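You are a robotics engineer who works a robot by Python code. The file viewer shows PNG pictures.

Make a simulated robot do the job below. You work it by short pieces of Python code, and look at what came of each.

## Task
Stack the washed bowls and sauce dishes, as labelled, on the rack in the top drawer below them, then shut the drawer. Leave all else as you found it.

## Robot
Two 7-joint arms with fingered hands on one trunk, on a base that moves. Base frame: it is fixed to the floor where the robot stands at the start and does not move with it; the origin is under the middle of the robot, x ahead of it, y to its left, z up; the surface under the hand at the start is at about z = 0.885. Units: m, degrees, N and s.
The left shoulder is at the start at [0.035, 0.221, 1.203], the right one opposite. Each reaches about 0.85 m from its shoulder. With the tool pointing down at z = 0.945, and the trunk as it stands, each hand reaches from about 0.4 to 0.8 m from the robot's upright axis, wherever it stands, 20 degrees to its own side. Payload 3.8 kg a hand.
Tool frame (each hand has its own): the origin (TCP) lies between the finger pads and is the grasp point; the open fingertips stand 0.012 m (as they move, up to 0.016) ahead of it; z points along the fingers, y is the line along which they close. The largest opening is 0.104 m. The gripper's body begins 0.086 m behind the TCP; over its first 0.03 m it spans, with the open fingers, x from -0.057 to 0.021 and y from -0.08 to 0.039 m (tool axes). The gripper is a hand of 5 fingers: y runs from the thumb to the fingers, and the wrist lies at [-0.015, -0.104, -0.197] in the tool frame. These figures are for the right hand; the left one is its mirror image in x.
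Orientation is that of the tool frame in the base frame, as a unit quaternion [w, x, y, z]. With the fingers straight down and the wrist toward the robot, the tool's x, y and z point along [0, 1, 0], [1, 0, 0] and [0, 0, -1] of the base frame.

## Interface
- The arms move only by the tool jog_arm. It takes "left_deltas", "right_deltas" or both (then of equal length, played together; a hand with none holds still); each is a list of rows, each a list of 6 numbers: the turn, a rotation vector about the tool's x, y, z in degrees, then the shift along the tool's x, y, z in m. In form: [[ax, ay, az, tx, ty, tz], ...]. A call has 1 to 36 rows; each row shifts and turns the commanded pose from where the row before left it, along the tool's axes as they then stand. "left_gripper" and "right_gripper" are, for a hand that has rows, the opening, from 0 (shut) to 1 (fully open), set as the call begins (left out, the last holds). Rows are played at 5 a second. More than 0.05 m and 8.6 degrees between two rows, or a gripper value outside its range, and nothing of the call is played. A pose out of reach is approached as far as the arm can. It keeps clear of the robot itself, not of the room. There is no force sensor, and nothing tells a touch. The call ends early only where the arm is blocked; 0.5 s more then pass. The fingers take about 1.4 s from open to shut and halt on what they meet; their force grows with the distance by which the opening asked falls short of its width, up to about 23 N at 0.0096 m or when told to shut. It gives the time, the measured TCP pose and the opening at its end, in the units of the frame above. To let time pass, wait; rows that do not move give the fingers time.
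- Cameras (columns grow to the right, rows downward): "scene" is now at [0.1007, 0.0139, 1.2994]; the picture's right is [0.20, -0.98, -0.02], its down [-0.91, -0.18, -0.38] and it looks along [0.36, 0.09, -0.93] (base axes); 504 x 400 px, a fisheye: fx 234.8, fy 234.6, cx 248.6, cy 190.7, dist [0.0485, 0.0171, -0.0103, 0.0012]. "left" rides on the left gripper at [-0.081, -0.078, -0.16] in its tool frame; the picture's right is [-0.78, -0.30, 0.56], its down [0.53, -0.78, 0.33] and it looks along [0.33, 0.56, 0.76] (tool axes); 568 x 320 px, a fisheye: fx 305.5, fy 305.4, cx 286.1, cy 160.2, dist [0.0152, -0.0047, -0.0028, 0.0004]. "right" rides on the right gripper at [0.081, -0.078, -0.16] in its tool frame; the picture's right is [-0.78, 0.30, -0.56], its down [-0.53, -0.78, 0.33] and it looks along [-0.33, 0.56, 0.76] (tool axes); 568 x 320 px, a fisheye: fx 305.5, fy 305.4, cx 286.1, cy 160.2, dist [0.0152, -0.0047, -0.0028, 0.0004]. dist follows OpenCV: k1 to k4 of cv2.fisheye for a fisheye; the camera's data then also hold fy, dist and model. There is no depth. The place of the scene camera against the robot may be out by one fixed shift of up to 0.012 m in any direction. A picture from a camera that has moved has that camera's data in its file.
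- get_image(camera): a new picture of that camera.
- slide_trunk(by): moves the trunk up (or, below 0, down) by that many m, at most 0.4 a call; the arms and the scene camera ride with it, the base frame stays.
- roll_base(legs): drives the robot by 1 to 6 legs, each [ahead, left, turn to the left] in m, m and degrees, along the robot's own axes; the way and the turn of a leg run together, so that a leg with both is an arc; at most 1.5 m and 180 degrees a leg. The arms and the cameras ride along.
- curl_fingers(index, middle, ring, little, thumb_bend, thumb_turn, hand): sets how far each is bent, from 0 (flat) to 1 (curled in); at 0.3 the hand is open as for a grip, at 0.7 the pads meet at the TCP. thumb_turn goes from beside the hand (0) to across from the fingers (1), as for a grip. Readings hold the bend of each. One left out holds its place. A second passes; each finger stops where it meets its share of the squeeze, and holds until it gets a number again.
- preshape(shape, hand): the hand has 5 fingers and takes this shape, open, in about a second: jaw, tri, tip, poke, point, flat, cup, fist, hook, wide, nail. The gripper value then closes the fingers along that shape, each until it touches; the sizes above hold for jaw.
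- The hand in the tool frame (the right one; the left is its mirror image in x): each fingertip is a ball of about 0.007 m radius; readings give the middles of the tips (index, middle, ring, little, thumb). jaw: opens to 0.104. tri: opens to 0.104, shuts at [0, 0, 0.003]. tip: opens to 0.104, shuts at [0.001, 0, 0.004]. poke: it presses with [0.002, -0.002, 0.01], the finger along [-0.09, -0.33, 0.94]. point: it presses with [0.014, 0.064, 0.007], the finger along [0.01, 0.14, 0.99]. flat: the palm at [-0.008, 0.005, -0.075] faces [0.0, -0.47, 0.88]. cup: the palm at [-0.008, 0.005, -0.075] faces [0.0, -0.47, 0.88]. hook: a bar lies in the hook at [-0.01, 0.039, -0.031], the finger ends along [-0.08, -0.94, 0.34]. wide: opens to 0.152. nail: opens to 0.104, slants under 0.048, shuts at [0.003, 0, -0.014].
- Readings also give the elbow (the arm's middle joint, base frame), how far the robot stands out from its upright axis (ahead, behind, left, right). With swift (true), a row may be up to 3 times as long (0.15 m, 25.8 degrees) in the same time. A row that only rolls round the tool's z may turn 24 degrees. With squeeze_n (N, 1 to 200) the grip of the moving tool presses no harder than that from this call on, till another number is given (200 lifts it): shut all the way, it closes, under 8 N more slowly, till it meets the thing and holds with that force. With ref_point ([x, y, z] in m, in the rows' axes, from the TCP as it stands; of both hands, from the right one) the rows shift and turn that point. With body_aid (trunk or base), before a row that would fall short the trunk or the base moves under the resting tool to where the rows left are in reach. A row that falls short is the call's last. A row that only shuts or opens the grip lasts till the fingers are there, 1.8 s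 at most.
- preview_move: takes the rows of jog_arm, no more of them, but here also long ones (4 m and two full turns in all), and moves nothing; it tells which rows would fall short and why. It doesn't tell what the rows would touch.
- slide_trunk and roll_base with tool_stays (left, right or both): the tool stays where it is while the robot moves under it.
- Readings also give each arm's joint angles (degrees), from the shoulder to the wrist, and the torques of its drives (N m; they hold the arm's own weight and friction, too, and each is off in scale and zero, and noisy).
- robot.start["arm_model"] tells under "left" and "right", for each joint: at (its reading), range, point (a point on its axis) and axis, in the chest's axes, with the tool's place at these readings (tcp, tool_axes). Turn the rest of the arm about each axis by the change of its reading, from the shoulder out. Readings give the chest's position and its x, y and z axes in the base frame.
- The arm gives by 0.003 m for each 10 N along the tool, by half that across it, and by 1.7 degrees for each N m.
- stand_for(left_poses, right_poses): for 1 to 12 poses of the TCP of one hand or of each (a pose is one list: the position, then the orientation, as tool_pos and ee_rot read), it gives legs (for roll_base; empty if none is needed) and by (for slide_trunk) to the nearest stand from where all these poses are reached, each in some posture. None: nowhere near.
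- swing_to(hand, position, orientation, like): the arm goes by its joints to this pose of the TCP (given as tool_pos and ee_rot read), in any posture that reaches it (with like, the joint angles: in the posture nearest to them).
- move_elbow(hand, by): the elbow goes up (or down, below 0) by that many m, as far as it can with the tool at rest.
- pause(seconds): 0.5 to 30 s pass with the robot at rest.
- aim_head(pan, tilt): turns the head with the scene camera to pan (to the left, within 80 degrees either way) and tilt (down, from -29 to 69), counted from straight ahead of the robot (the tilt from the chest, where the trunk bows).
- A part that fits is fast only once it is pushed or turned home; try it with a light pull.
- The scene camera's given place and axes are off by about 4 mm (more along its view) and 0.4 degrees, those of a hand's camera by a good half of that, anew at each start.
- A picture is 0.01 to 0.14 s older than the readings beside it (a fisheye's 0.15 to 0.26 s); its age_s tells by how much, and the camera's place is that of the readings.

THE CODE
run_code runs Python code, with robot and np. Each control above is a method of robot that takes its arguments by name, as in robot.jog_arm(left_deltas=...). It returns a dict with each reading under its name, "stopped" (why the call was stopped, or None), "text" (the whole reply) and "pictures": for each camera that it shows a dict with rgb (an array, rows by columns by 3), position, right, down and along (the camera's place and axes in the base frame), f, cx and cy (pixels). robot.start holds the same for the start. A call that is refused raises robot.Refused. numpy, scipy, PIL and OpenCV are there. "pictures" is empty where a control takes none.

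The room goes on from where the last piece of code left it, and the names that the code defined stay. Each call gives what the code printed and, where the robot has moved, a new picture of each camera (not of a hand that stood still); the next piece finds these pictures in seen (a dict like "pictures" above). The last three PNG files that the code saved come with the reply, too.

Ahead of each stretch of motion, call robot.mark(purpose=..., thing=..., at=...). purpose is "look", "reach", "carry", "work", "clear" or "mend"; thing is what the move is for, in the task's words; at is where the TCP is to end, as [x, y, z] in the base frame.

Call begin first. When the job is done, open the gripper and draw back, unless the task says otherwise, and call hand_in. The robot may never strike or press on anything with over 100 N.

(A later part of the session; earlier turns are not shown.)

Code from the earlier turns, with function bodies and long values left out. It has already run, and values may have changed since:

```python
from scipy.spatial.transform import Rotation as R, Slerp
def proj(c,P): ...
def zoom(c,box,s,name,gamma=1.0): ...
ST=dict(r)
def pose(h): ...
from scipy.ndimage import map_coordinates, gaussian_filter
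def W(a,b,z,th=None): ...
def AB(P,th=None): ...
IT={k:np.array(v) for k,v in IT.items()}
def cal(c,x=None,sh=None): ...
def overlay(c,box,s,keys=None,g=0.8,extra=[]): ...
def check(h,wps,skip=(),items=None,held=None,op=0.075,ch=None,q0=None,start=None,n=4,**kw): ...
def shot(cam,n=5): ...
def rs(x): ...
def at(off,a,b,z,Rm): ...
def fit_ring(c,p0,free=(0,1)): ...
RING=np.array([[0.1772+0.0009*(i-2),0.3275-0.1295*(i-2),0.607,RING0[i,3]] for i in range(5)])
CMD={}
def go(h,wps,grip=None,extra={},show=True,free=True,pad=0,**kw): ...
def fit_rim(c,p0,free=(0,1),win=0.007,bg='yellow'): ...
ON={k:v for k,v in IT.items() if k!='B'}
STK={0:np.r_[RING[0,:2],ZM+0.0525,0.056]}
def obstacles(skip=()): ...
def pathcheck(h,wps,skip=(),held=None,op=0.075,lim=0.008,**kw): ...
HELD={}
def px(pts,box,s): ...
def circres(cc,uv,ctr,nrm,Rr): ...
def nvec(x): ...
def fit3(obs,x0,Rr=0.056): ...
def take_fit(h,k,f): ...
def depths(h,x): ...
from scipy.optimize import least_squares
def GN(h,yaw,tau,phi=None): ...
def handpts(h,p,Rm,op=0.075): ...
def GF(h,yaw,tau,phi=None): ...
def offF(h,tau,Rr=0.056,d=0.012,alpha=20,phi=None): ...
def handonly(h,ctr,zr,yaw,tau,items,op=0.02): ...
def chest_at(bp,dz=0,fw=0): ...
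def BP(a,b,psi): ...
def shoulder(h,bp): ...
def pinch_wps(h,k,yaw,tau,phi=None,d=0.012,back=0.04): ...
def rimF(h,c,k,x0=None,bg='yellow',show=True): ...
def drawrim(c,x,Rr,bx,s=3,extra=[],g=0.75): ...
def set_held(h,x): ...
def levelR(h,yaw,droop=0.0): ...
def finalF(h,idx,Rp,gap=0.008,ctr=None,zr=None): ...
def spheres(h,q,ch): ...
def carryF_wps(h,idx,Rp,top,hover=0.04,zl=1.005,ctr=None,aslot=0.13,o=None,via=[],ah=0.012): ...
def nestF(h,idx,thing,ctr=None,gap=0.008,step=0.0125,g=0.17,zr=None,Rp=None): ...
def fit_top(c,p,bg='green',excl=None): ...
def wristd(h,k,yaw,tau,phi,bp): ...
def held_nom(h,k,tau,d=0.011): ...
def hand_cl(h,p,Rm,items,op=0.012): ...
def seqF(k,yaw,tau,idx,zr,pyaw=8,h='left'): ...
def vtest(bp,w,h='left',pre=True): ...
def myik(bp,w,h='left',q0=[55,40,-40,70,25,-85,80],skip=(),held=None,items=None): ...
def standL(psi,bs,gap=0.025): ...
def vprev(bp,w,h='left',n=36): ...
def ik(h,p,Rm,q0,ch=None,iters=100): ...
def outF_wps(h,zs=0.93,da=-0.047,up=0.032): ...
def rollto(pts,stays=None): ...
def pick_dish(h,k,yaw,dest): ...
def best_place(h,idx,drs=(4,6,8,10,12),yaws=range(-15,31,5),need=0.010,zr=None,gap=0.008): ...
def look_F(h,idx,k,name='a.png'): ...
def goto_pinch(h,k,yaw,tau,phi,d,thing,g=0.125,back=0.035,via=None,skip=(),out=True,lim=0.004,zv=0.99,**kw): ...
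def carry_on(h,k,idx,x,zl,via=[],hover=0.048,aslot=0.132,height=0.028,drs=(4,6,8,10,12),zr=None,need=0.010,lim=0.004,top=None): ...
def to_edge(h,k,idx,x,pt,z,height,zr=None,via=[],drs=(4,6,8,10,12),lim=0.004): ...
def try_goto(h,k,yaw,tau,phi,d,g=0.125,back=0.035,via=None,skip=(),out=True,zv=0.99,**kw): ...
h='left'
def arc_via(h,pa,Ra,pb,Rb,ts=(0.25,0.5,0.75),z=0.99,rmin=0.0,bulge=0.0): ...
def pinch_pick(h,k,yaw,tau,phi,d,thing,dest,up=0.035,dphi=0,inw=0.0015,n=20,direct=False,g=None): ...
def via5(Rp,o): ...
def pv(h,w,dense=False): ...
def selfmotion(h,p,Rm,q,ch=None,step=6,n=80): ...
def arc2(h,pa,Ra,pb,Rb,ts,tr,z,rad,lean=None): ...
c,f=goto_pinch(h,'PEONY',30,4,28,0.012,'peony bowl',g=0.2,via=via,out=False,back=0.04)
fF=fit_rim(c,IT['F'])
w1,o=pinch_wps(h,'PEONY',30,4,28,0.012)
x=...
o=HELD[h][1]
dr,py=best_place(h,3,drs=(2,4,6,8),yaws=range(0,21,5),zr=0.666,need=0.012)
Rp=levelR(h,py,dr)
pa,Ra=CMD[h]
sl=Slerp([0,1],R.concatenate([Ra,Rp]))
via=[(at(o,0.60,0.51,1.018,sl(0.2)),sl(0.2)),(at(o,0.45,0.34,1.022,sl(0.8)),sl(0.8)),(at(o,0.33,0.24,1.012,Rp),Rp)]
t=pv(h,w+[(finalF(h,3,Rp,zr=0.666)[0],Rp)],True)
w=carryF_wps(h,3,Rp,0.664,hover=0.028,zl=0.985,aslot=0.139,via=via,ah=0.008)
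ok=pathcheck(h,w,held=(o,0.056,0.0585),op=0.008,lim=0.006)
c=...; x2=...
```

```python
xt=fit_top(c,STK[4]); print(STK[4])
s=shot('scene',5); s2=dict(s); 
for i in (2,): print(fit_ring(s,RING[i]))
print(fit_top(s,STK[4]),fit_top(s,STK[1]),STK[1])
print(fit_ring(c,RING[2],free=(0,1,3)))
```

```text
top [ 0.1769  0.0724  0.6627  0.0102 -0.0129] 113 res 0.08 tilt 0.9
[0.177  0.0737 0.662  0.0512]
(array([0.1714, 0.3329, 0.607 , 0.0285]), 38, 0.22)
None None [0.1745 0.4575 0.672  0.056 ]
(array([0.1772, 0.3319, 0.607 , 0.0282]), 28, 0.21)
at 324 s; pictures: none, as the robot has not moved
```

```python
set_held(h,x2)
dr,py=best_place(h,3,drs=(1.5,3,5),yaws=range(5,16,5),zr=0.665,need=0.009); Rp=levelR(h,py,dr)
ok=nestF(h,3,'peony bowl',ctr=np.array([0.178-0.0585*np.sin(np.radians(dr)),0.2018]),g=0.2,zr=0.665,Rp=Rp)
c=shot(h,5); xt=fit_top(c,STK[3]); print(STK[3])
if xt is not None: depths(h,xt); drawrim(c,xt,0.056,(170,130,500,320),extra=[]).save('a.png')
```

```text
place (3, 10, (0.011, 'counter', 0))
rim z 0.6650, above seat 0.0010
every row is in reach ([('counter', (0.005, 4, 3)), ('cab', (0.019, 37, 1)), ('label', (0.026, 15, 3)), ('stack4', (0.079, 31, 1))], np.float64(0.0002), array([ 15.,  54., -40.,  89.,  40., -68., 124.]))
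left rows 4 at [0.227  0.2107 0.6569] err [0.0008 0.     0.0002] rot 0.1 open 0.0002 q [10.2, 50.7, -32.0, 88.9, 36.8, -71.0, 121.2] t 325.2
dtorque [ 0.2 -0.5 -0.5  0.   0.   0.1  0. ] tips z [0.651  0.6503 0.657  0.6625 0.6577]
left opening 0.0309 tips [[-0.0061, 0.0214, 0.0043], [0.0103, 0.0223, 0.003], [0.0267, 0.0219, 0.0005], [0.0424, 0.024, -0.0119], [-0.0005, -0.0226, 0.0036]] t 326.8
top [0.1777 0.2004 0.6643 0.0144 0.0035] 55 res 0.14 tilt 0.8
[0.17493835 0.2018     0.664      0.05609762]
off [-0.0004 -0.0485  0.0161] depth [0.0197 0.0202 0.019  0.01   0.0002] radial [0.0683 0.0699 0.0746 0.0881 0.0287]
at 327 s; pictures: scene, left, a.png
```

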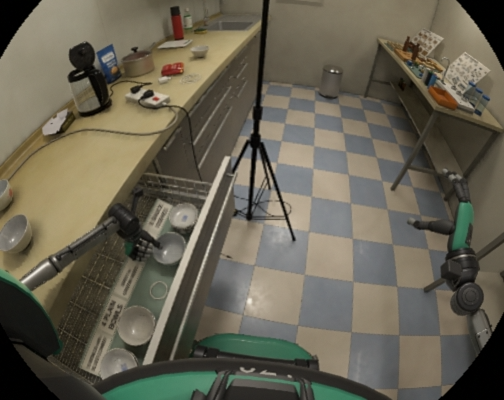

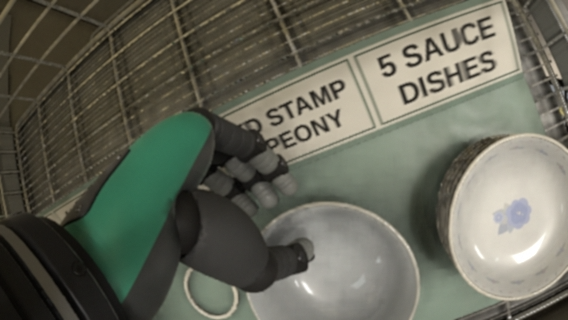

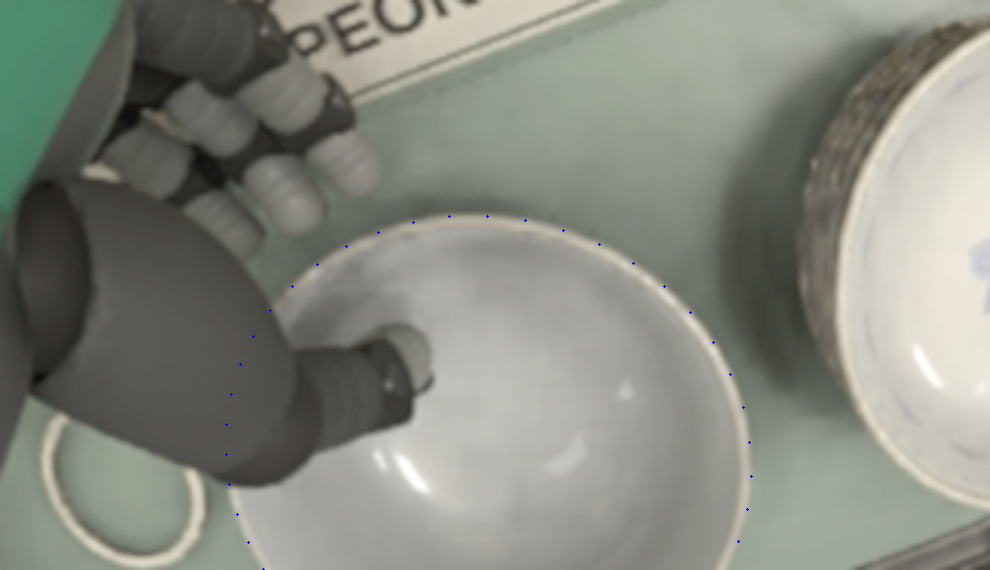

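```python
STK[3]=np.array([0.1777,0.2004,0.6643,0.056]); IT['STAMP'][3]=0.056
wo=outF_wps(h,up=0.036); pa,Ra=wo[-1][:2]
for yaw,tau in ((70,16),(80,16),(80,20),(95,12),(110,12),(95,16),(110,8)):
    w1,o=pinch_wps(h,'STAMP',yaw,tau,28,0.012); sl=Slerp([0,1],R.concatenate([Ra,w1[0][1]]))
    via=[(W(0.26,0.215,0.99),sl(0.15)),(W(0.47,0.28,1.0),sl(0.55)),(AB(w1[0][0])*0+W(*(AB(w1[0][0])[:2]-[0.04,0.02]),0.995),sl(0.97))]
    print(yaw,tau,pv(h,wo+via+w1,True), check(h,wo+via+w1,items=obstacles(('STAMP','stack3')),op=0.022,start=CMD[h]))
```

```text
70 16 left hand would fall short: row 23, 24 (row 23: the arm is stretched; short by 0.008 m and 0.0 degrees; the last pose is in reach with the trunk moved ([('counter', (0.01, 4, 0)), ('cab', (0.021, 37, 0)), ('label', (0.038, 14, 0)), ('GREY', (0.043, 23, 16))], np.float64(0.0075), array([ 65.,  72., -27.,  11.,  44., -74., 100.]))
80 16 every row is in reach ([('counter', (0.01, 4, 0)), ('cab', (0.021, 37, 0)), ('label', (0.038, 14, 0)), ('GREY', (0.041, 23, 16))], np.float64(0.0017), array([ 69.,  72., -37.,  11.,  49., -76., 111.]))
80 20 every row is in reach ([('counter', (0.01, 4, 0)), ('cab', (0.021, 37, 0)), ('label', (0.038, 14, 0)), ('GREY', (0.041, 23, 16))], np.float64(0.0002), array([ 45.,  82., -40.,  31.,  70., -74., 125.]))
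95 12 left hand would fall short: row 24 (row 24: joint 1 at its end (1 is at the shoulder); short by 0.007 m and 0.0 degrees; the last pose is in reach wit ([('counter', (0.01, 4, 0)), ('cab', (0.021, 37, 0)), ('label', (0.038, 14, 0)), ('GREY', (0.042, 23, 16))], np.float64(0.0041), array([ 70.,  71., -34.,  11.,  44., -83., 124.]))
110 12 every row is in reach ([('counter', (0.01, 4, 0)), ('cab', (0.021, 37, 0)), ('label', (0.038, 14, 0)), ('GREY', (0.041, 23, 17))], np.float64(0.0012), array([ 72.,  69., -35.,  11.,  42., -87., 140.]))
95 16 every row is in reach ([('counter', (0.01, 4, 0)), ('cab', (0.021, 37, 0)), ('label', (0.038, 14, 0)), ('GREY', (0.041, 23, 16))], np.float64(0.0002), array([ 52.,  77., -33.,  26.,  57., -84., 135.]))
110 8 left hand would fall short: row 24, 25 (row 24: joint 1 at its end (1 is at the shoulder); short by 0.009 m and 0.0 degrees; the last pose is in reach ([('counter', (0.01, 4, 0)), ('cab', (0.021, 37, 0)), ('label', (0.038, 14, 0)), ('GREY', (0.042, 23, 17))], np.float64(0.0079), array([ 66.,  69., -14.,  14.,  29., -91., 137.]))
at 327 s; pictures: scene
```

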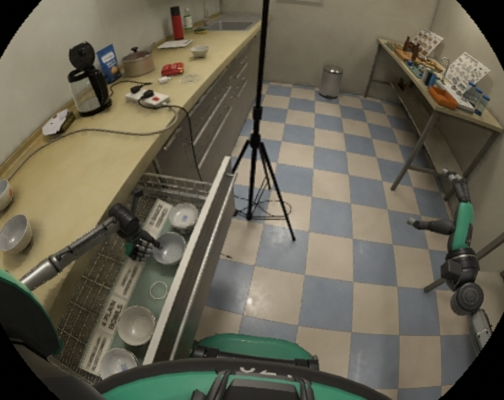

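```python
yaw,tau=88,18
w1,o=pinch_wps(h,'STAMP',yaw,tau,28,0.012); sl=Slerp([0,1],R.concatenate([Ra,w1[0][1]]))
via=[(W(0.26,0.215,0.99),sl(0.15)),(W(0.47,0.28,1.0),sl(0.55)),(W(*(AB(w1[0][0])[:2]-[0.04,0.02]),0.995),sl(0.97))]
c,f=goto_pinch(h,'STAMP',yaw,tau,28,0.011,'red stamp bowl',g=0.2,via=via,skip=('stack3',),back=0.04,up=0.036)
overlay(c,(0,0,568,320),2,keys=list(ON),g=0.75).save('a.png')
```

```text
every row is in reach ([('counter', (0.01, 4, 0)), ('cab', (0.021, 37, 0)), ('label', (0.038, 14, 0)), ('GREY', (0.04, 23, 16))], np.float64(0.0002), array([ 47.,  80., -36.,  30.,  64., -80., 131.]))
every row is in reach ([('counter', (0.01, 4, 0)), ('cab', (0.021, 37, 0)), ('STAMP', (0.021, 18, 22)), ('label', (0.038, 14, 0))], np.float64(0.0002), array([ 47.,  89., -44.,  40.,  75., -82., 135.]))
left rows 23 at [0.7049 0.3924 0.9766] err [-0.0003 -0.0002  0.0003] rot 0.4 open 0.031 q [-19.0, 92.1, 15.6, 40.3, 81.1, -80.1, 135.2] t 331.9
fit STAMP [0.7061 0.3272 0.9435 0.056 ] 23 0.16 map [0.7079 0.329  0.9435 0.056 ] [0.7061 0.3272 0.9432 0.056 ] elbow [0.347 0.555 1.21 ]
at 332 s; pictures: scene, left, b.png, a.png
```

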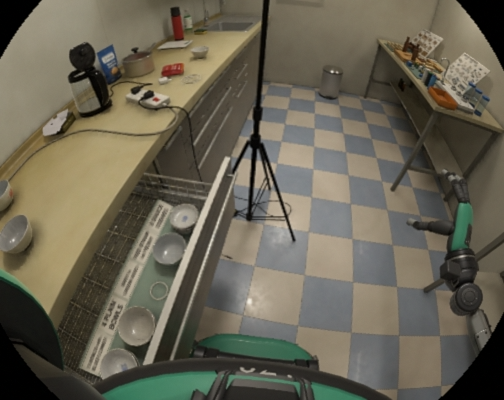

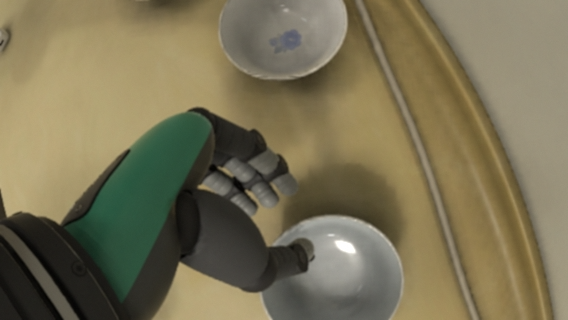

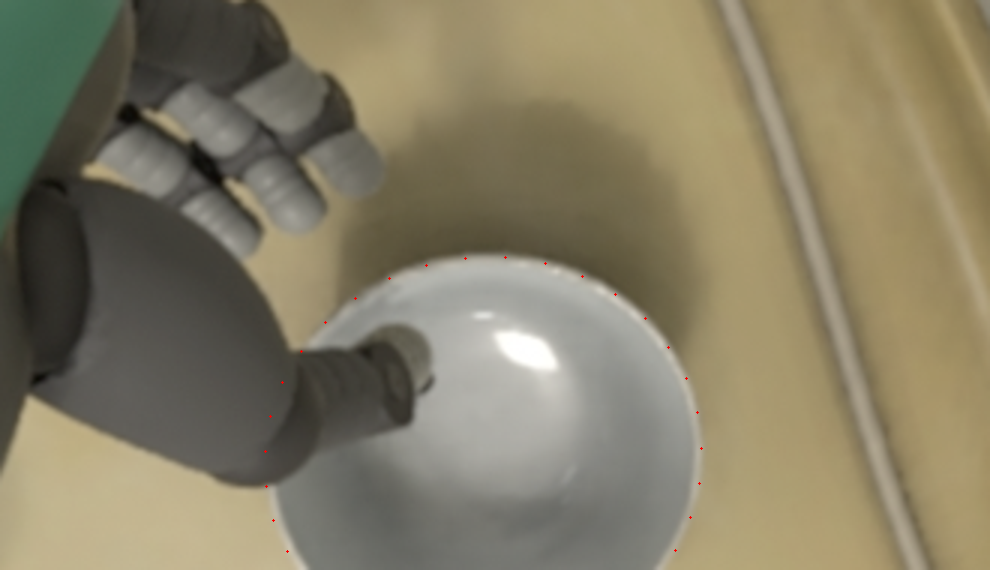

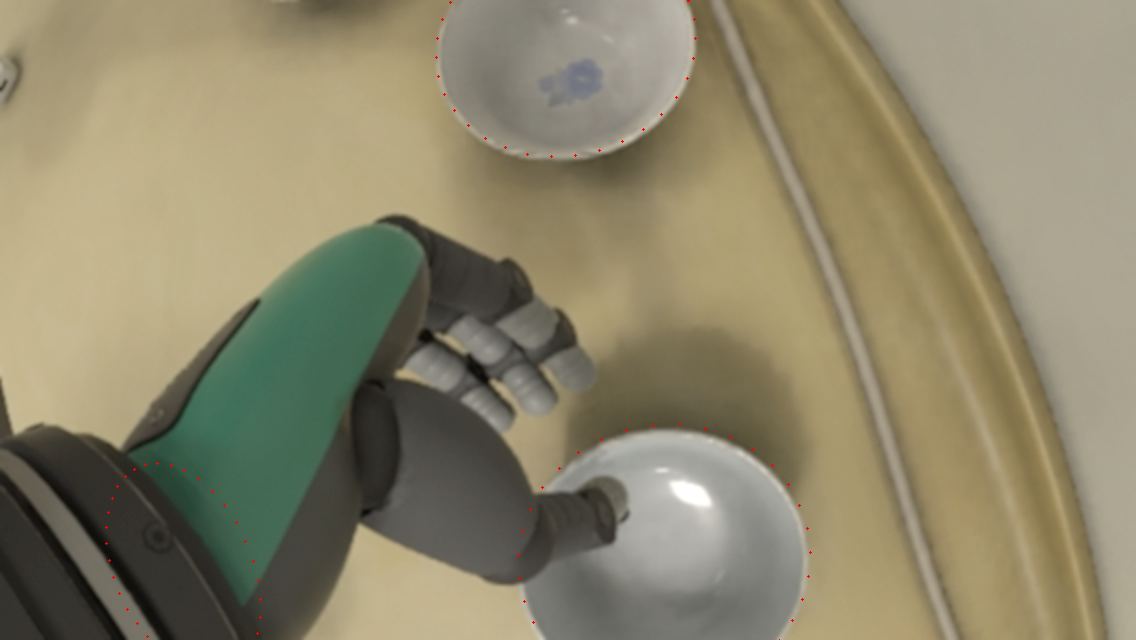

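```python
take_fit(h,'STAMP',f)
w1,o=pinch_wps(h,'STAMP',yaw,tau,28,0.011)
t=pv(h,w1[1:]+[(w1[-1][0]+[0,0,0.04],w1[-1][1])],True); print(t)
if t.startswith('every'): c,x=pinch_pick(h,'STAMP',yaw,tau,28,0.011,'red stamp bowl',W(0.225,0.21,0.68),g=0.18,up=0.04)
```

```text
every row is in reach
left rows 3 at [0.7106 0.3797 0.9358] err [ 0.0008  0.0002 -0.0005] rot 0.5 open 0.0272 q [-55.7, 102.2, 19.4, 31.4, 112.7, -67.6, 132.9] t 332.9
tips z [0.9242 0.9193 0.9179 0.9227 0.9425]
closed 0.0 [[-0.0054, 0.0051, 0.0042], [0.0108, 0.0049, 0.0027], [0.0285, 0.0021, 0.0], [0.0427, 0.0028, -0.0122], [-0.0006, -0.0073, 0.0029]] [0.7, 0.7, 0.71, 0.71, 0.7, 1.0] [0.9315 0.9284 0.927  0.933  0.937 ]
rim [0.7043 0.3258 0.943  0.0042 0.0046] n 33 res 0.08 off [ 0.0101 -0.0516  0.017 ] droop -0.3 side -0.2
left rows 4 at [0.711  0.3813 0.9758] err [ 0.0011  0.0018 -0.0005] rot 0.5 open 0.0 q [-35.7, 99.4, 14.9, 35.3, 98.9, -74.3, 134.3] t 336.1
rim [0.7095 0.3276 0.9832 0.0775 0.0181] n 48 res 0.08 off [ 0.0056 -0.0509  0.0178] droop -1.2 side -4.4
0.0 [[-0.0017, 0.0047, 0.0039], [0.0107, 0.0053, 0.0028], [0.0271, 0.0004, 0.0005], [0.0427, 0.0028, -0.0122], [0.0022, -0.0074, 0.0024]] [0.7, 0.71, 0.72, 0.72, 0.7, 1.0]
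off [ 0.0056 -0.0509  0.0178] depth [0.011  0.0148 0.0165 0.0127 0.0057] radial [0.0567 0.0565 0.0559 0.0707 0.0459]
at 336 s; pictures: scene, left, a.png
```

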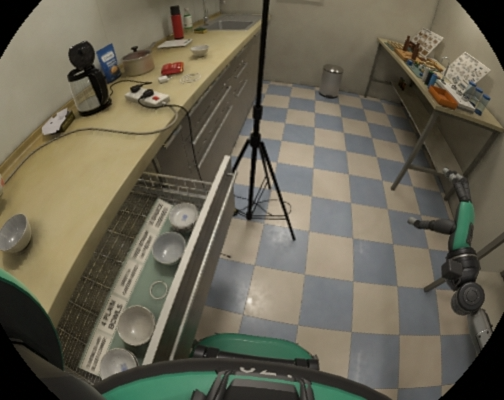

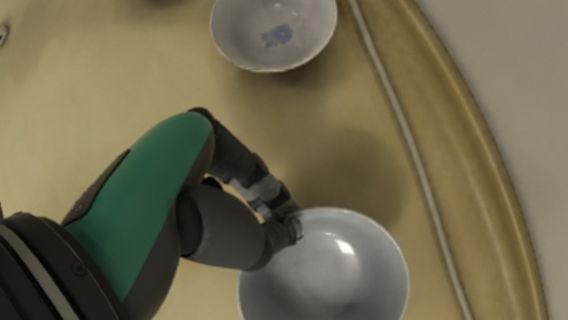

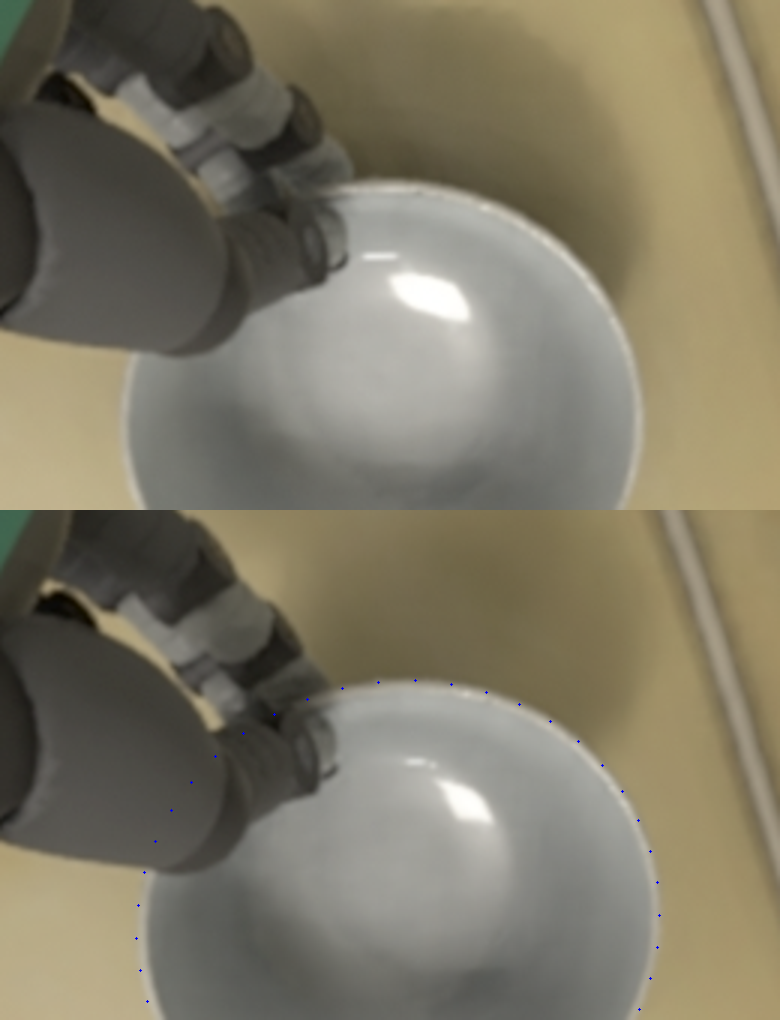

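```python
set_held(h,x); o=HELD[h][1]
dr,py=best_place(h,3,drs=(2,4,6,8),yaws=range(0,31,5),need=0.011,gap=0.011); Rp=levelR(h,py,dr)
pa,Ra=CMD[h]; sl=Slerp([0,1],R.concatenate([Ra,Rp]))
for (t1,t2,z1,z2) in ((0.3,0.8,0.995,0.99),(0.5,1.0,0.995,0.99),(0.3,0.8,0.98,0.97)):
    via=[(at(o,0.62,0.275,z1,sl(t1)),sl(t1)),(at(o,0.42,0.215,z2,sl(t2)),sl(t2))]
    w=carryF_wps(h,3,Rp,STK[3][2],hover=0.065,zl=z2-0.01,aslot=0.139,via=via,ctr=STK[3][:2],ah=0.008)
    t=pv(h,w+[(finalF(h,3,Rp,0.011)[0],Rp)],True); print(t)
    ok=pathcheck(h,w,skip=('stack3',),held=(o,0.056,0.0585),op=0.008,lim=0.004)
```

```text
place (2, 30, (0.026, 'counter', 0))
every row is in reach
every row is in reach ([('panel', (0.029, 48, 16)), ('frontrail', (0.031, 48, 17)), ('counter', (0.035, 39, 19)), ('GREY', (0.044, 30, 5))], np.float64(0.0001), array([  2.,  60., -33., 113.,  23., -79., 171.]))
every row is in reach
every row is in reach ([('panel', (0.029, 48, 17)), ('frontrail', (0.031, 48, 19)), ('counter', (0.035, 39, 21)), ('stack4', (0.044, 63, 21))], np.float64(0.0002), array([  2.,  60., -33., 113.,  23., -79., 171.]))
every row is in reach
every row is in reach ([('counter', (0.017, 54, 10)), ('GREY', (0.026, 30, 5)), ('panel', (0.029, 48, 15)), ('frontrail', (0.031, 48, 17))], np.float64(0.0001), array([ -0.,  58., -30., 113.,  22., -80., 169.]))
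at 336 s; pictures: scene
```

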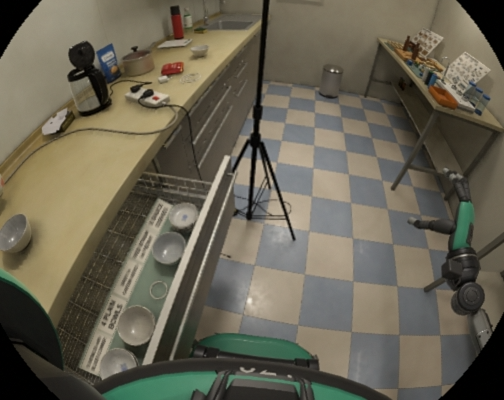

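```python
dr,py=best_place(h,3,drs=(1,3,5,8),yaws=(15,),need=0.012,gap=0.011); Rp=levelR(h,py,dr); sl=Slerp([0,1],R.concatenate([Ra,Rp]))
via=[(at(o,0.62,0.275,0.992,sl(0.3)),sl(0.3)),(at(o,0.42,0.215,0.985,sl(0.8)),sl(0.8))]
w=carryF_wps(h,3,Rp,STK[3][2],hover=0.067,zl=0.975,aslot=0.139,via=via,ctr=STK[3][:2],ah=0.006)
t=pv(h,w+[(finalF(h,3,Rp,0.011)[0],Rp)],True); print(t)
ok=pathcheck(h,w,held=(o,0.056,0.0585),op=0.008,lim=0.004)
if ok and t.startswith('every') and go(h,w):
    c,x2=look_F(h,3,'STAMP','b.png'); print(ST[h+'_opening'],ST[h+'_fingertips'])
    if x2 is not None: depths(h,x2)
```

```text
place (1, 15, (0.019, 'counter', 0))
every row is in reach
every row is in reach ([('stack3', (0.007, 54, 20)), ('counter', (0.013, 39, 20)), ('panel', (0.029, 48, 16)), ('frontrail', (0.032, 48, 18))], np.float64(0.0001), array([-11.,  50., -13., 111.,  19., -73., 142.]))
left rows 21 at [0.2236 0.2181 0.7241] err [ 0.0004  0.0019 -0.0018] rot 0.2 open 0.0 q [-6.7, 58.2, -21.5, 111.1, 22.9, -69.9, 150.2] t 340.9
rim [ 0.1738  0.1983  0.7279 -0.0656  0.0653] n 22 res 0.11 off [ 0.0022 -0.0497  0.0204] droop 2.7 side 4.6
model [ 0.1721  0.2022  0.7294 -0.0185 -0.0036]
0.0 [[-0.0071, 0.0067, 0.0049], [0.012, 0.0056, 0.0027], [0.0283, -0.0004, 0.0003], [0.0427, 0.0028, -0.0122], [-0.0008, -0.0049, 0.0018]]
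off [ 0.0022 -0.0497  0.0204] depth [0.0111 0.014  0.0136 0.0086 0.0047] radial [0.0582 0.0572 0.0577 0.0734 0.0484]
at 341 s; pictures: scene, left, b.png
```

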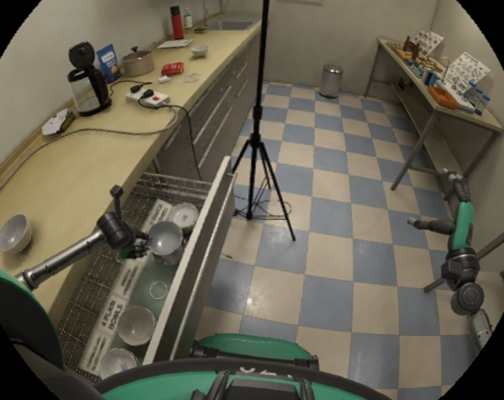

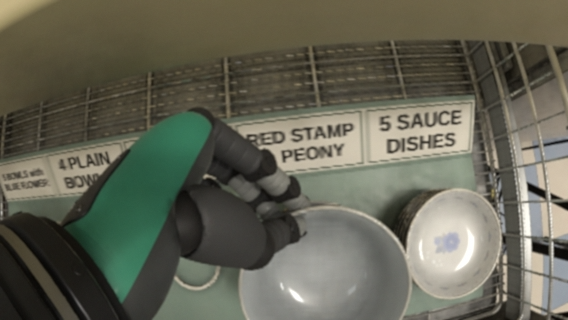

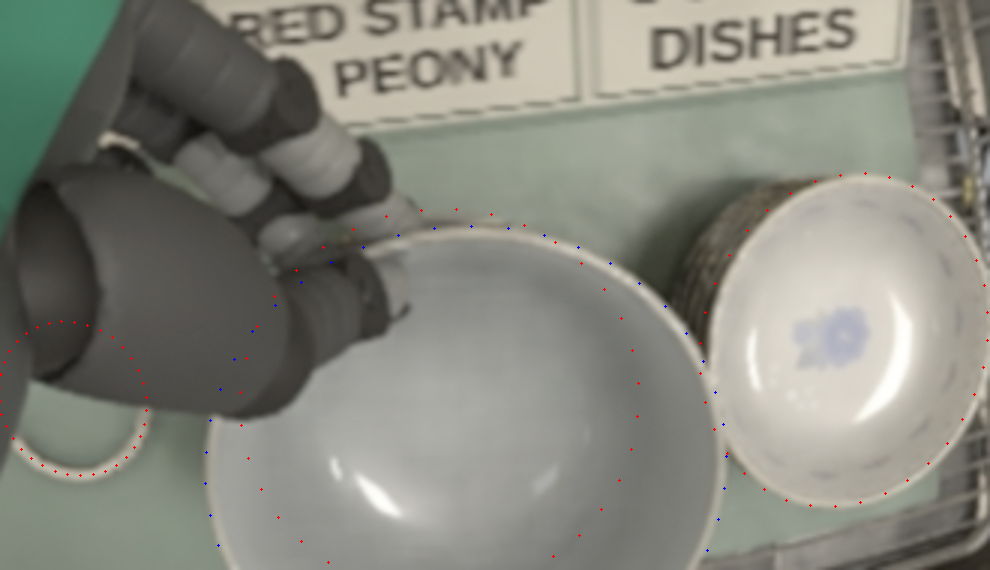

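```python
zoom(c,(260,185,400,245),7,'a.png',0.7)
s=shot('scene',6); s2=cal(s); s2['position']=s2['position']+W(0.006,-0.005,0)
drawrim(s2,x2,0.056,(120,190,220,290),s=9,extra=[STK[3],STK[4],RING[2]]).save('b.png')
```

```text
at 341 s; pictures: a.png, b.png
```

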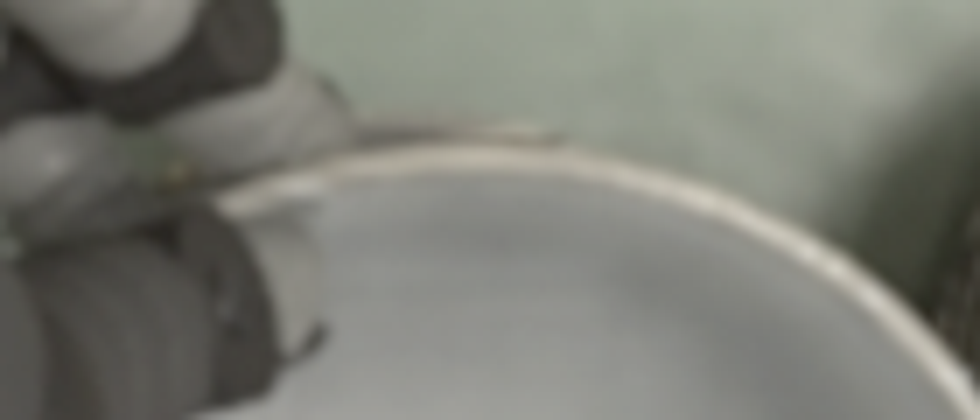

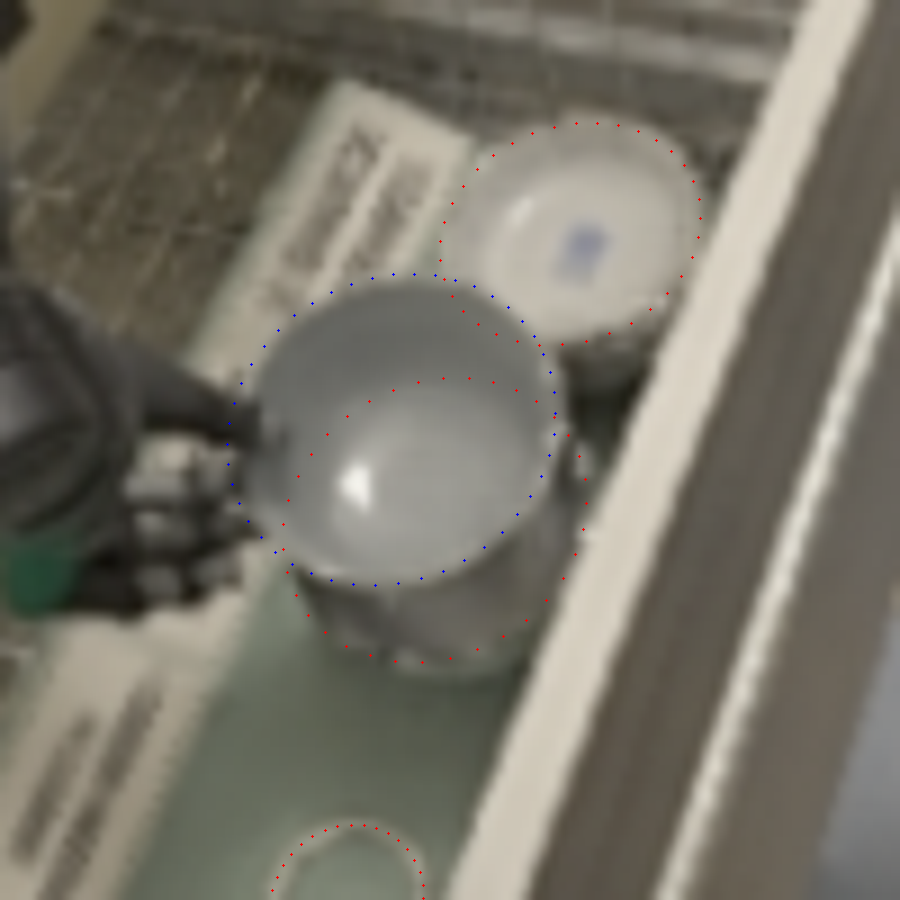

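```python
set_held(h,x2)
dr,py=best_place(h,3,drs=(2,4,6),yaws=(12,),need=0.011,gap=0.009); Rp=levelR(h,py,dr)
ok=nestF(h,3,'red stamp bowl',ctr=np.array([0.1755,0.2005]),gap=0.009,step=0.015,g=0.2,Rp=Rp)
c=shot(h,5); xt=fit_top(c,STK[3]); print(STK[3])
if xt is not None: depths(h,xt); drawrim(c,xt,0.056,(170,130,500,320),extra=[]).save('a.png')
```

```text
place (2, 12, (0.015, 'counter', 0))
rim z 0.6853, above seat 0.0060
every row is in reach ([('counter', (0.015, 39, 0)), ('cab', (0.026, 37, 5)), ('label', (0.047, 20, 5)), ('stack4', (0.084, 31, 5))], np.float64(0.0), array([  9.,  63., -42., 101.,  31., -62., 148.]))
left rows 6 at [0.2289 0.2139 0.6807] err [ 0.0022 -0.0008 -0.0007] rot 0.4 open 0.0 q [-0.8, 54.7, -26.9, 100.6, 26.3, -65.5, 139.8] t 342.5
dtorque [-0.1  1.   0.4  0.2  0.1 -0.   0.1] tips z [0.6764 0.6711 0.6727 0.678  0.6819]
left opening 0.0306 tips [[-0.006, 0.0223, 0.0056], [0.0113, 0.0231, 0.0028], [0.0278, 0.0217, 0.0008], [0.0428, 0.0243, -0.0118], [-0.0005, -0.0235, 0.0029]] t 344.0
top [ 0.1763  0.2012  0.6806 -0.0908 -0.037 ] 56 res 0.09 tilt 5.6
[0.1755 0.2005 0.6793 0.056 ]
off [ 0.006  -0.0487  0.0229] depth [ 0.0199  0.0229  0.0252  0.0207 -0.0047] radial [0.0714 0.0712 0.0727 0.0864 0.0325]
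at 344 s; pictures: scene, left, a.png
```

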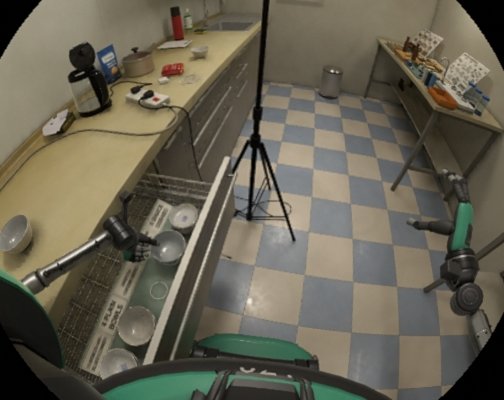

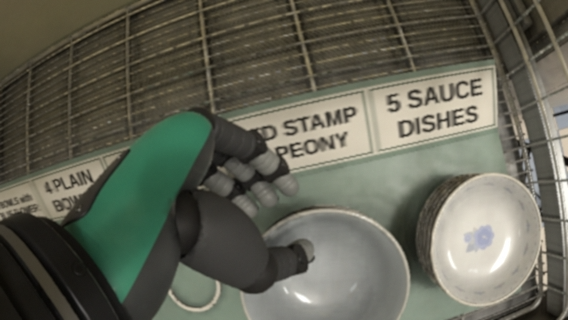

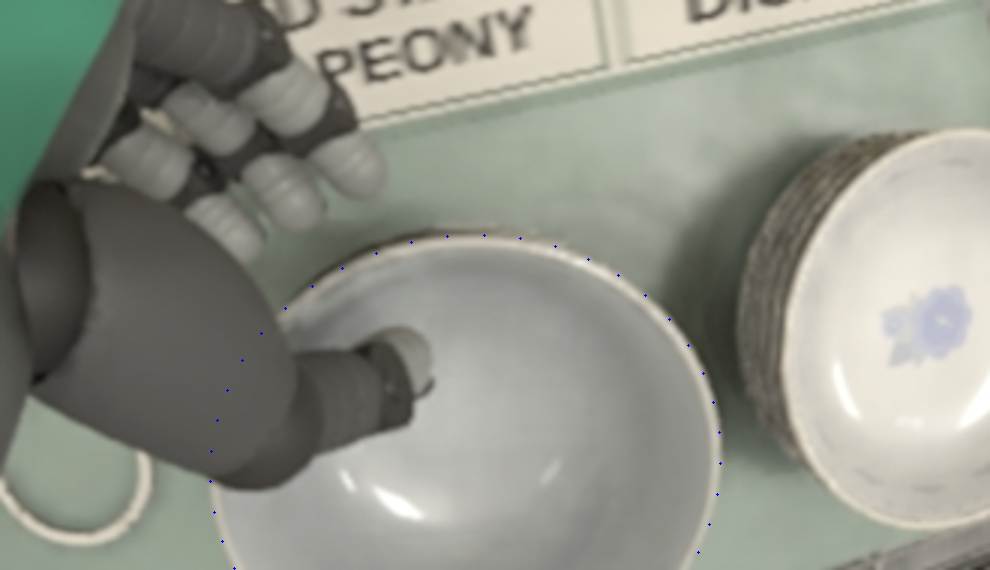

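```python
def scene():
    s=shot('scene',8); s2=cal(s); s2['position']=s2['position']+SOFF; return s2
SOFF=W(0.006,-0.005,0)
s2=scene()
drawrim(s2,xt,0.056,(130,205,210,285),s=12,extra=[STK[4],RING[2]],g=0.6).save('b.png')
zoom(s2,(130,205,210,285),12,'a.png',0.6)
```

```text
at 344 s; pictures: b.png, a.png
```

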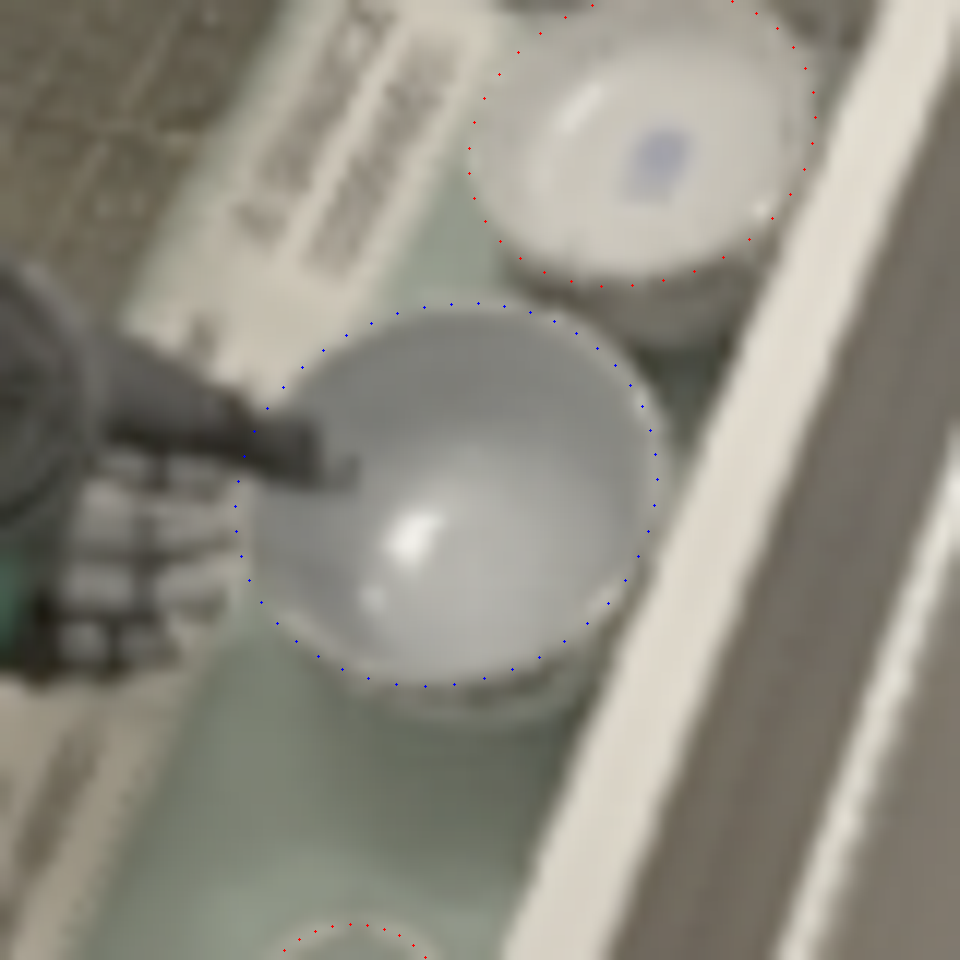

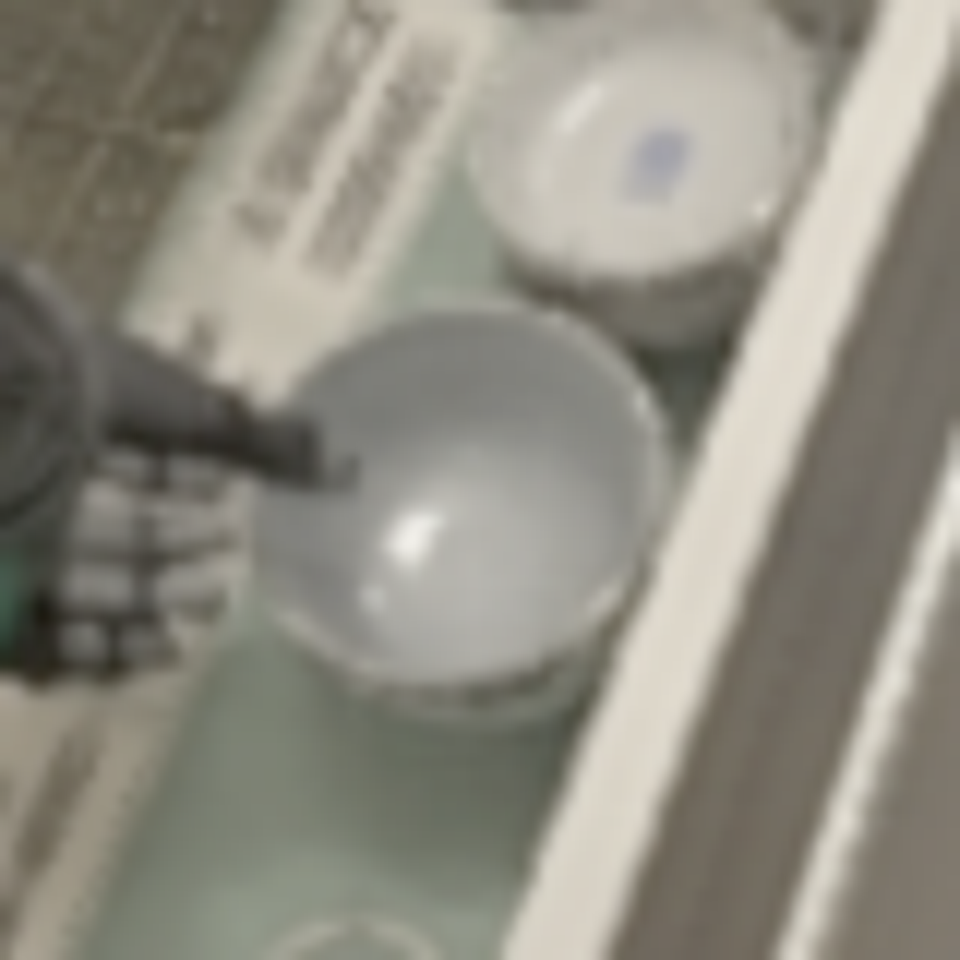

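```python
def ridge(c,x,Rr,win=0.004,thr=8,n=120):
    cc=cal(c); im=c['rgb'].astype(float); Lm=gaussian_filter(im.mean(-1),0.6); n_=nvec(x[3:5]); e1=np.cross(n_,[0,1,0]); e1/=np.linalg.norm(e1); e2=np.cross(n_,e1); out=[]
    for t in np.linspace(0,2*np.pi,n,endpoint=False):
        e=e1*np.cos(t)+e2*np.sin(t); s=np.linspace(-win,win,61); uv=proj(cc,W(*x[:3])+(Rr-0.001+s)[:,None]*e)
        if uv.min()<1 or uv[:,0].max()>im.shape[1]-2 or uv[:,1].max()>im.shape[0]-2: continue
        pr=map_coordinates(Lm,[uv[:,1],uv[:,0]],order=3,prefilter=False); i=np.argmax(pr)
        if 5<i<55 and pr[i]-max(pr[0],pr[-1])>thr and pr[0]>62: out.append(uv[i])
    return np.array(out).reshape(-1,2)
uvh=ridge(c,xt,0.056); 
uvs=px([(480,300),(400,312),(330,352),(600,345),(645,402),(662,470),(648,545),(610,602),(540,655),(440,682),(350,668),(285,618),(252,550)],(130,205),12)
res=circres(cal(c),uvh,W(*xt[:3]),nvec(xt[3:]),0.0547); uvh=uvh[np.abs(res)<0.6]
print(len(uvh),fit3([(c,uvh,1),(s2,uvs,1)],xt,0.0547))
print('hand only',fit3([(c,uvh,1)],xt,0.0547),fit3([(c,uvh,1)],np.r_[0.176,0.2,0.679,0,0],0.0547))
print('scene only',fit3([(s2,uvs,1)],xt,0.0547))
def lev(obs,x0,Rr):
    s_=least_squares(lambda x:np.concatenate([circres(cal(c_),uv,W(*x),np.array([0,0,1.]),Rr) for c_,uv in obs]),x0,x_scale=0.002); return s_.x.round(4),np.abs(s_.fun).mean().round(2)
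print('level',lev([(c,uvh)],xt[:3],0.0547),lev([(s2,uvs)],xt[:3],0.0547))
```

```text
55 (array([ 0.1763,  0.2012,  0.6807, -0.0942, -0.0355]), np.float64(0.2), array([0.0001, 0.0001, 0.0002, 0.0093, 0.0062]))
hand only (array([ 0.1763,  0.2012,  0.6807, -0.092 , -0.0365]), np.float64(0.13), array([0.0001, 0.0001, 0.0002, 0.0105, 0.0069])) (array([ 0.1763,  0.2012,  0.6807, -0.092 , -0.0365]), np.float64(0.13), array([0.0001, 0.0001, 0.0002, 0.0105, 0.0069]))
scene only (array([ 0.1712,  0.2026,  0.6875, -0.0778, -0.0072]), np.float64(0.08), array([0.0034, 0.0026, 0.0068, 0.0349, 0.0358]))
level (array([0.1762, 0.2017, 0.6798]), np.float64(0.62)) (array([0.1668, 0.2059, 0.6959]), np.float64(0.23))
at 344 s; pictures: none, as the robot has not moved
```

```python
def tips_w(h):
    p,Rm=pose(h); return AB(p+Rm.apply(np.array(ST[h+'_fingertips'])))
T=tips_w(h); print(T.round(4)); ctr=np.array([0.1775,0.2008])
d=T[:3,:2]-ctr; az=np.degrees(np.arctan2(d[:,1],d[:,0])); print(az,np.linalg.norm(d,axis=1))
u=d[1]/np.linalg.norm(d[1]); sh_=-(np.linalg.norm(d[1])-0.0535)*u; print(sh_, np.linalg.norm(d+sh_,axis=1))
dz=0.6870-T[:3,2].min(); print(dz)
p0,R0=CMD[h]; A0=AB(p0)
w=[(W(A0[0]-0.002,A0[1],A0[2]+dz+0.009),R0,0.02),(W(A0[0]+sh_[0],A0[1]+sh_[1],A0[2]+dz+0.013),R0,0.012),(W(A0[0]+sh_[0],A0[1]+sh_[1],A0[2]+dz),R0,0.004)]
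if pathcheck(h,w,skip=('stack3',),op=0.022,lim=0.004):
    robot.mark(purpose='mend',thing='red stamp bowl, cocked in the peony bowl',at=[float(v) for v in w[-1][0]])
    go(h,w,free=False,vend=0.004,blend=0.004); print(tips_w(h).round(4))
    c=shot(h,5); xt=fit_top(c,STK[3])
    if xt is not None: depths(h,xt); drawrim(c,xt,0.056,(170,130,500,320),extra=[]).save('a.png')
```

```text
[[0.2486 0.2105 0.6676]
 [0.2446 0.2273 0.6648]
 [0.2385 0.2427 0.6625]
 [0.2401 0.2616 0.6679]
 [0.2075 0.2079 0.6885]]
[ 7.74332758 21.56655317 34.46421932] [0.07179145 0.07209836 0.07401441]
[-0.01729632 -0.00683642] [0.05391517 0.0535     0.05603925]
0.02448842010888641
every row is in reach ([('counter', (0.013, 39, 1)), ('cab', (0.027, 37, 0)), ('label', (0.055, 19, 0)), ('stack4', (0.083, 31, 6))], np.float64(0.0), array([ 12.,  64., -44., 105.,  32., -66., 150.]))
left rows 7 at [0.2117 0.2073 0.7039] err [ 0.0023 -0.0006 -0.002 ] rot 0.2 open 0.0307 q [0.0, 54.5, -26.0, 104.9, 26.5, -70.5, 140.6] t 345.7
[[0.2314 0.2039 0.691 ]
 [0.2272 0.2207 0.6882]
 [0.2212 0.2361 0.6859]
 [0.2228 0.255  0.6913]
 [0.1902 0.2012 0.7119]]
top [ 0.1778  0.2022  0.6771 -0.0385  0.0401] 59 res 0.11 tilt 3.2
off [ 0.0142 -0.0189  0.0365] depth [-0.0119 -0.0099 -0.0085 -0.0146 -0.0342] radial [0.0541 0.053  0.0551 0.0693 0.0139]
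at 346 s; pictures: scene, left, a.png
```

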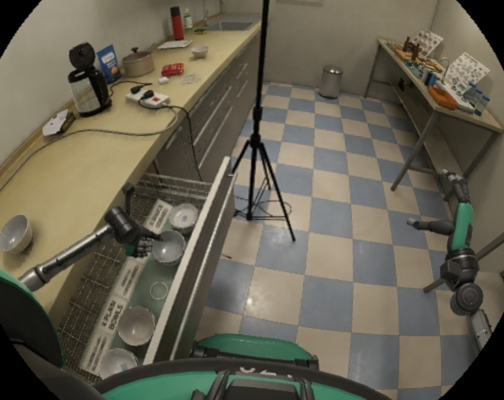

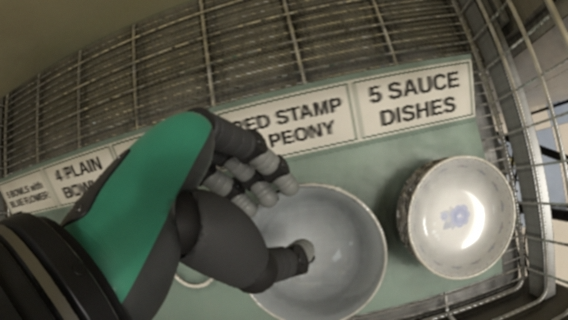

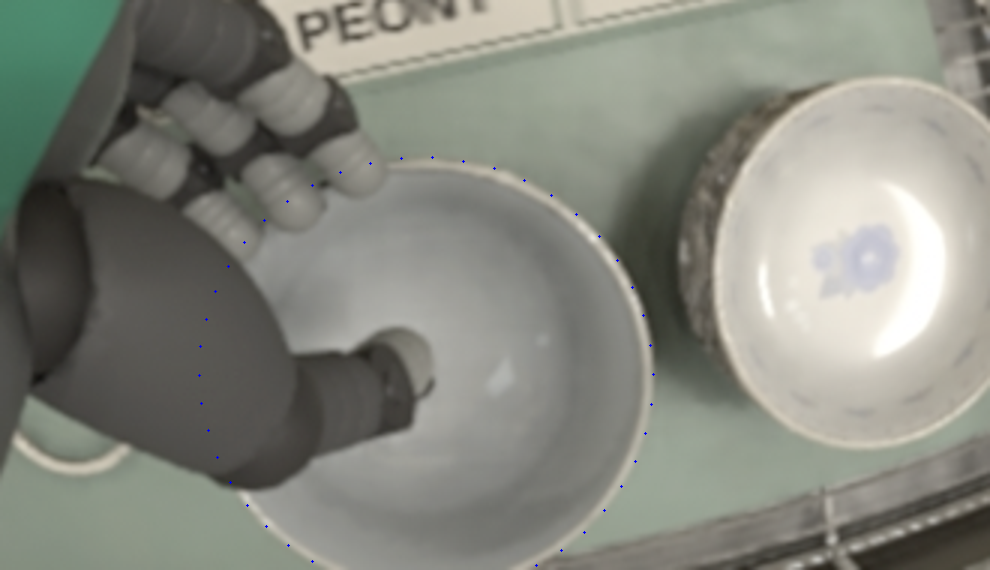

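```python
STK[3]=np.array([0.1778,0.2018,0.678,0.056])
wo=outF_wps(h,up=0.015,da=-0.03); pa,Ra=wo[-1][:2]
for yaw,tau in ((90,24),(105,24),(105,20),(120,20),(120,16),(135,16)):
    w1,o=pinch_wps(h,'F',yaw,tau,33,0.011); sl=Slerp([0,1],R.concatenate([Ra,w1[0][1]]))
    via=[(W(0.27,0.225,0.99),sl(0.1)),(W(0.52,0.33,1.005),sl(0.45)),(W(*(AB(w1[0][0])[:2]-[0.035,0.05]),0.995),sl(0.93))]
    print(yaw,tau,pv(h,wo+via+w1+[(w1[-1][0]+[0,0,0.04],w1[-1][1])],True), check(h,wo+via+w1,items=obstacles(('F','stack3')),op=0.022,start=CMD[h]))
```

```text
90 24 every row is in reach ([('G', (0.011, 30, 24)), ('counter', (0.016, 23, 26)), ('GREY', (0.037, 23, 15)), ('cab', (0.049, 37, 0))], np.float64(0.0006), array([  86.,   91., -147.,   14.,  148.,  -58.,  106.]))
105 24 every row is in reach ([('counter', (0.016, 23, 25)), ('G', (0.019, 21, 25)), ('GREY', (0.036, 23, 15)), ('cab', (0.049, 37, 0))], np.float64(0.0002), array([  73.,  101., -105.,   34.,  107.,  -61.,  138.]))
105 20 every row is in reach ([('counter', (0.018, 23, 25)), ('G', (0.018, 26, 25)), ('GREY', (0.037, 23, 15)), ('cab', (0.049, 37, 0))], np.float64(0.0002), array([  76.,   94., -116.,   20.,  121.,  -65.,  126.]))
120 20 every row is in reach ([('counter', (0.018, 23, 26)), ('G', (0.022, 16, 26)), ('GREY', (0.037, 23, 16)), ('cab', (0.049, 37, 0))], np.float64(0.0002), array([ 65.,  98., -99.,  31., 110., -68., 149.]))
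120 16 every row is in reach ([('counter', (0.019, 23, 25)), ('G', (0.022, 16, 25)), ('GREY', (0.037, 23, 15)), ('cab', (0.049, 37, 0))], np.float64(0.0002), array([  64.,   90., -109.,   13.,  127.,  -72.,  136.]))
135 16 every row is in reach ([('counter', (0.019, 23, 26)), ('G', (0.033, 16, 26)), ('GREY', (0.037, 23, 16)), ('cab', (0.049, 37, 0))], np.float64(0.0002), array([ 59.,  92., -92.,  21., 112., -76., 158.]))
at 346 s; pictures: scene
```

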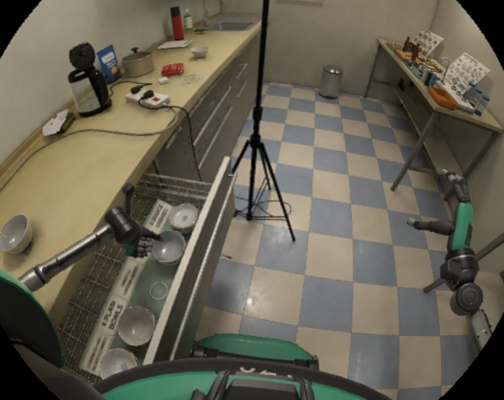

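```python
yaw,tau,phi=108,21,33
w1,o=pinch_wps(h,'F',yaw,tau,phi,0.011); sl=Slerp([0,1],R.concatenate([Ra,w1[0][1]]))
via=[(W(0.27,0.225,0.99),sl(0.1)),(W(0.52,0.33,1.0),sl(0.45)),(W(*(AB(w1[0][0])[:2]-[0.035,0.05]),0.99),sl(0.93))]
c,f=goto_pinch(h,'F',yaw,tau,phi,0.011,'bowl with blue flower',g=0.2,via=via,skip=('stack3',),back=0.04,up=0.015,da=-0.03)
overlay(c,(0,0,568,320),2,keys=list(ON),g=0.75).save('a.png')
```

```text
every row is in reach ([('counter', (0.017, 23, 25)), ('G', (0.02, 21, 25)), ('GREY', (0.031, 23, 15)), ('cab', (0.049, 37, 0))], np.float64(0.0002), array([  72.,   98., -107.,   28.,  113.,  -64.,  134.]))
every row is in reach ([('F', (0.018, 18, 22)), ('counter', (0.025, 39, 0)), ('G', (0.029, 25, 23)), ('GREY', (0.031, 23, 15))], np.float64(0.0001), array([ 74., 107., -93.,  41.,  97., -70., 140.]))
left rows 24 at [0.7417 0.5984 0.9705] err [ 0.0024 -0.0015  0.0004] rot 0.3 open 0.0307 q [-26.2, 69.8, 78.1, 38.2, 30.3, -88.7, 129.3] t 351.6
fit F [0.7626 0.5368 0.9375 0.056 ] 19 0.22 map [0.7653 0.5408 0.9375 0.056 ] [0.7628 0.5365 0.9362 0.056 ] elbow [0.334 0.62  1.139]
at 352 s; pictures: scene, left, b.png, a.png
```

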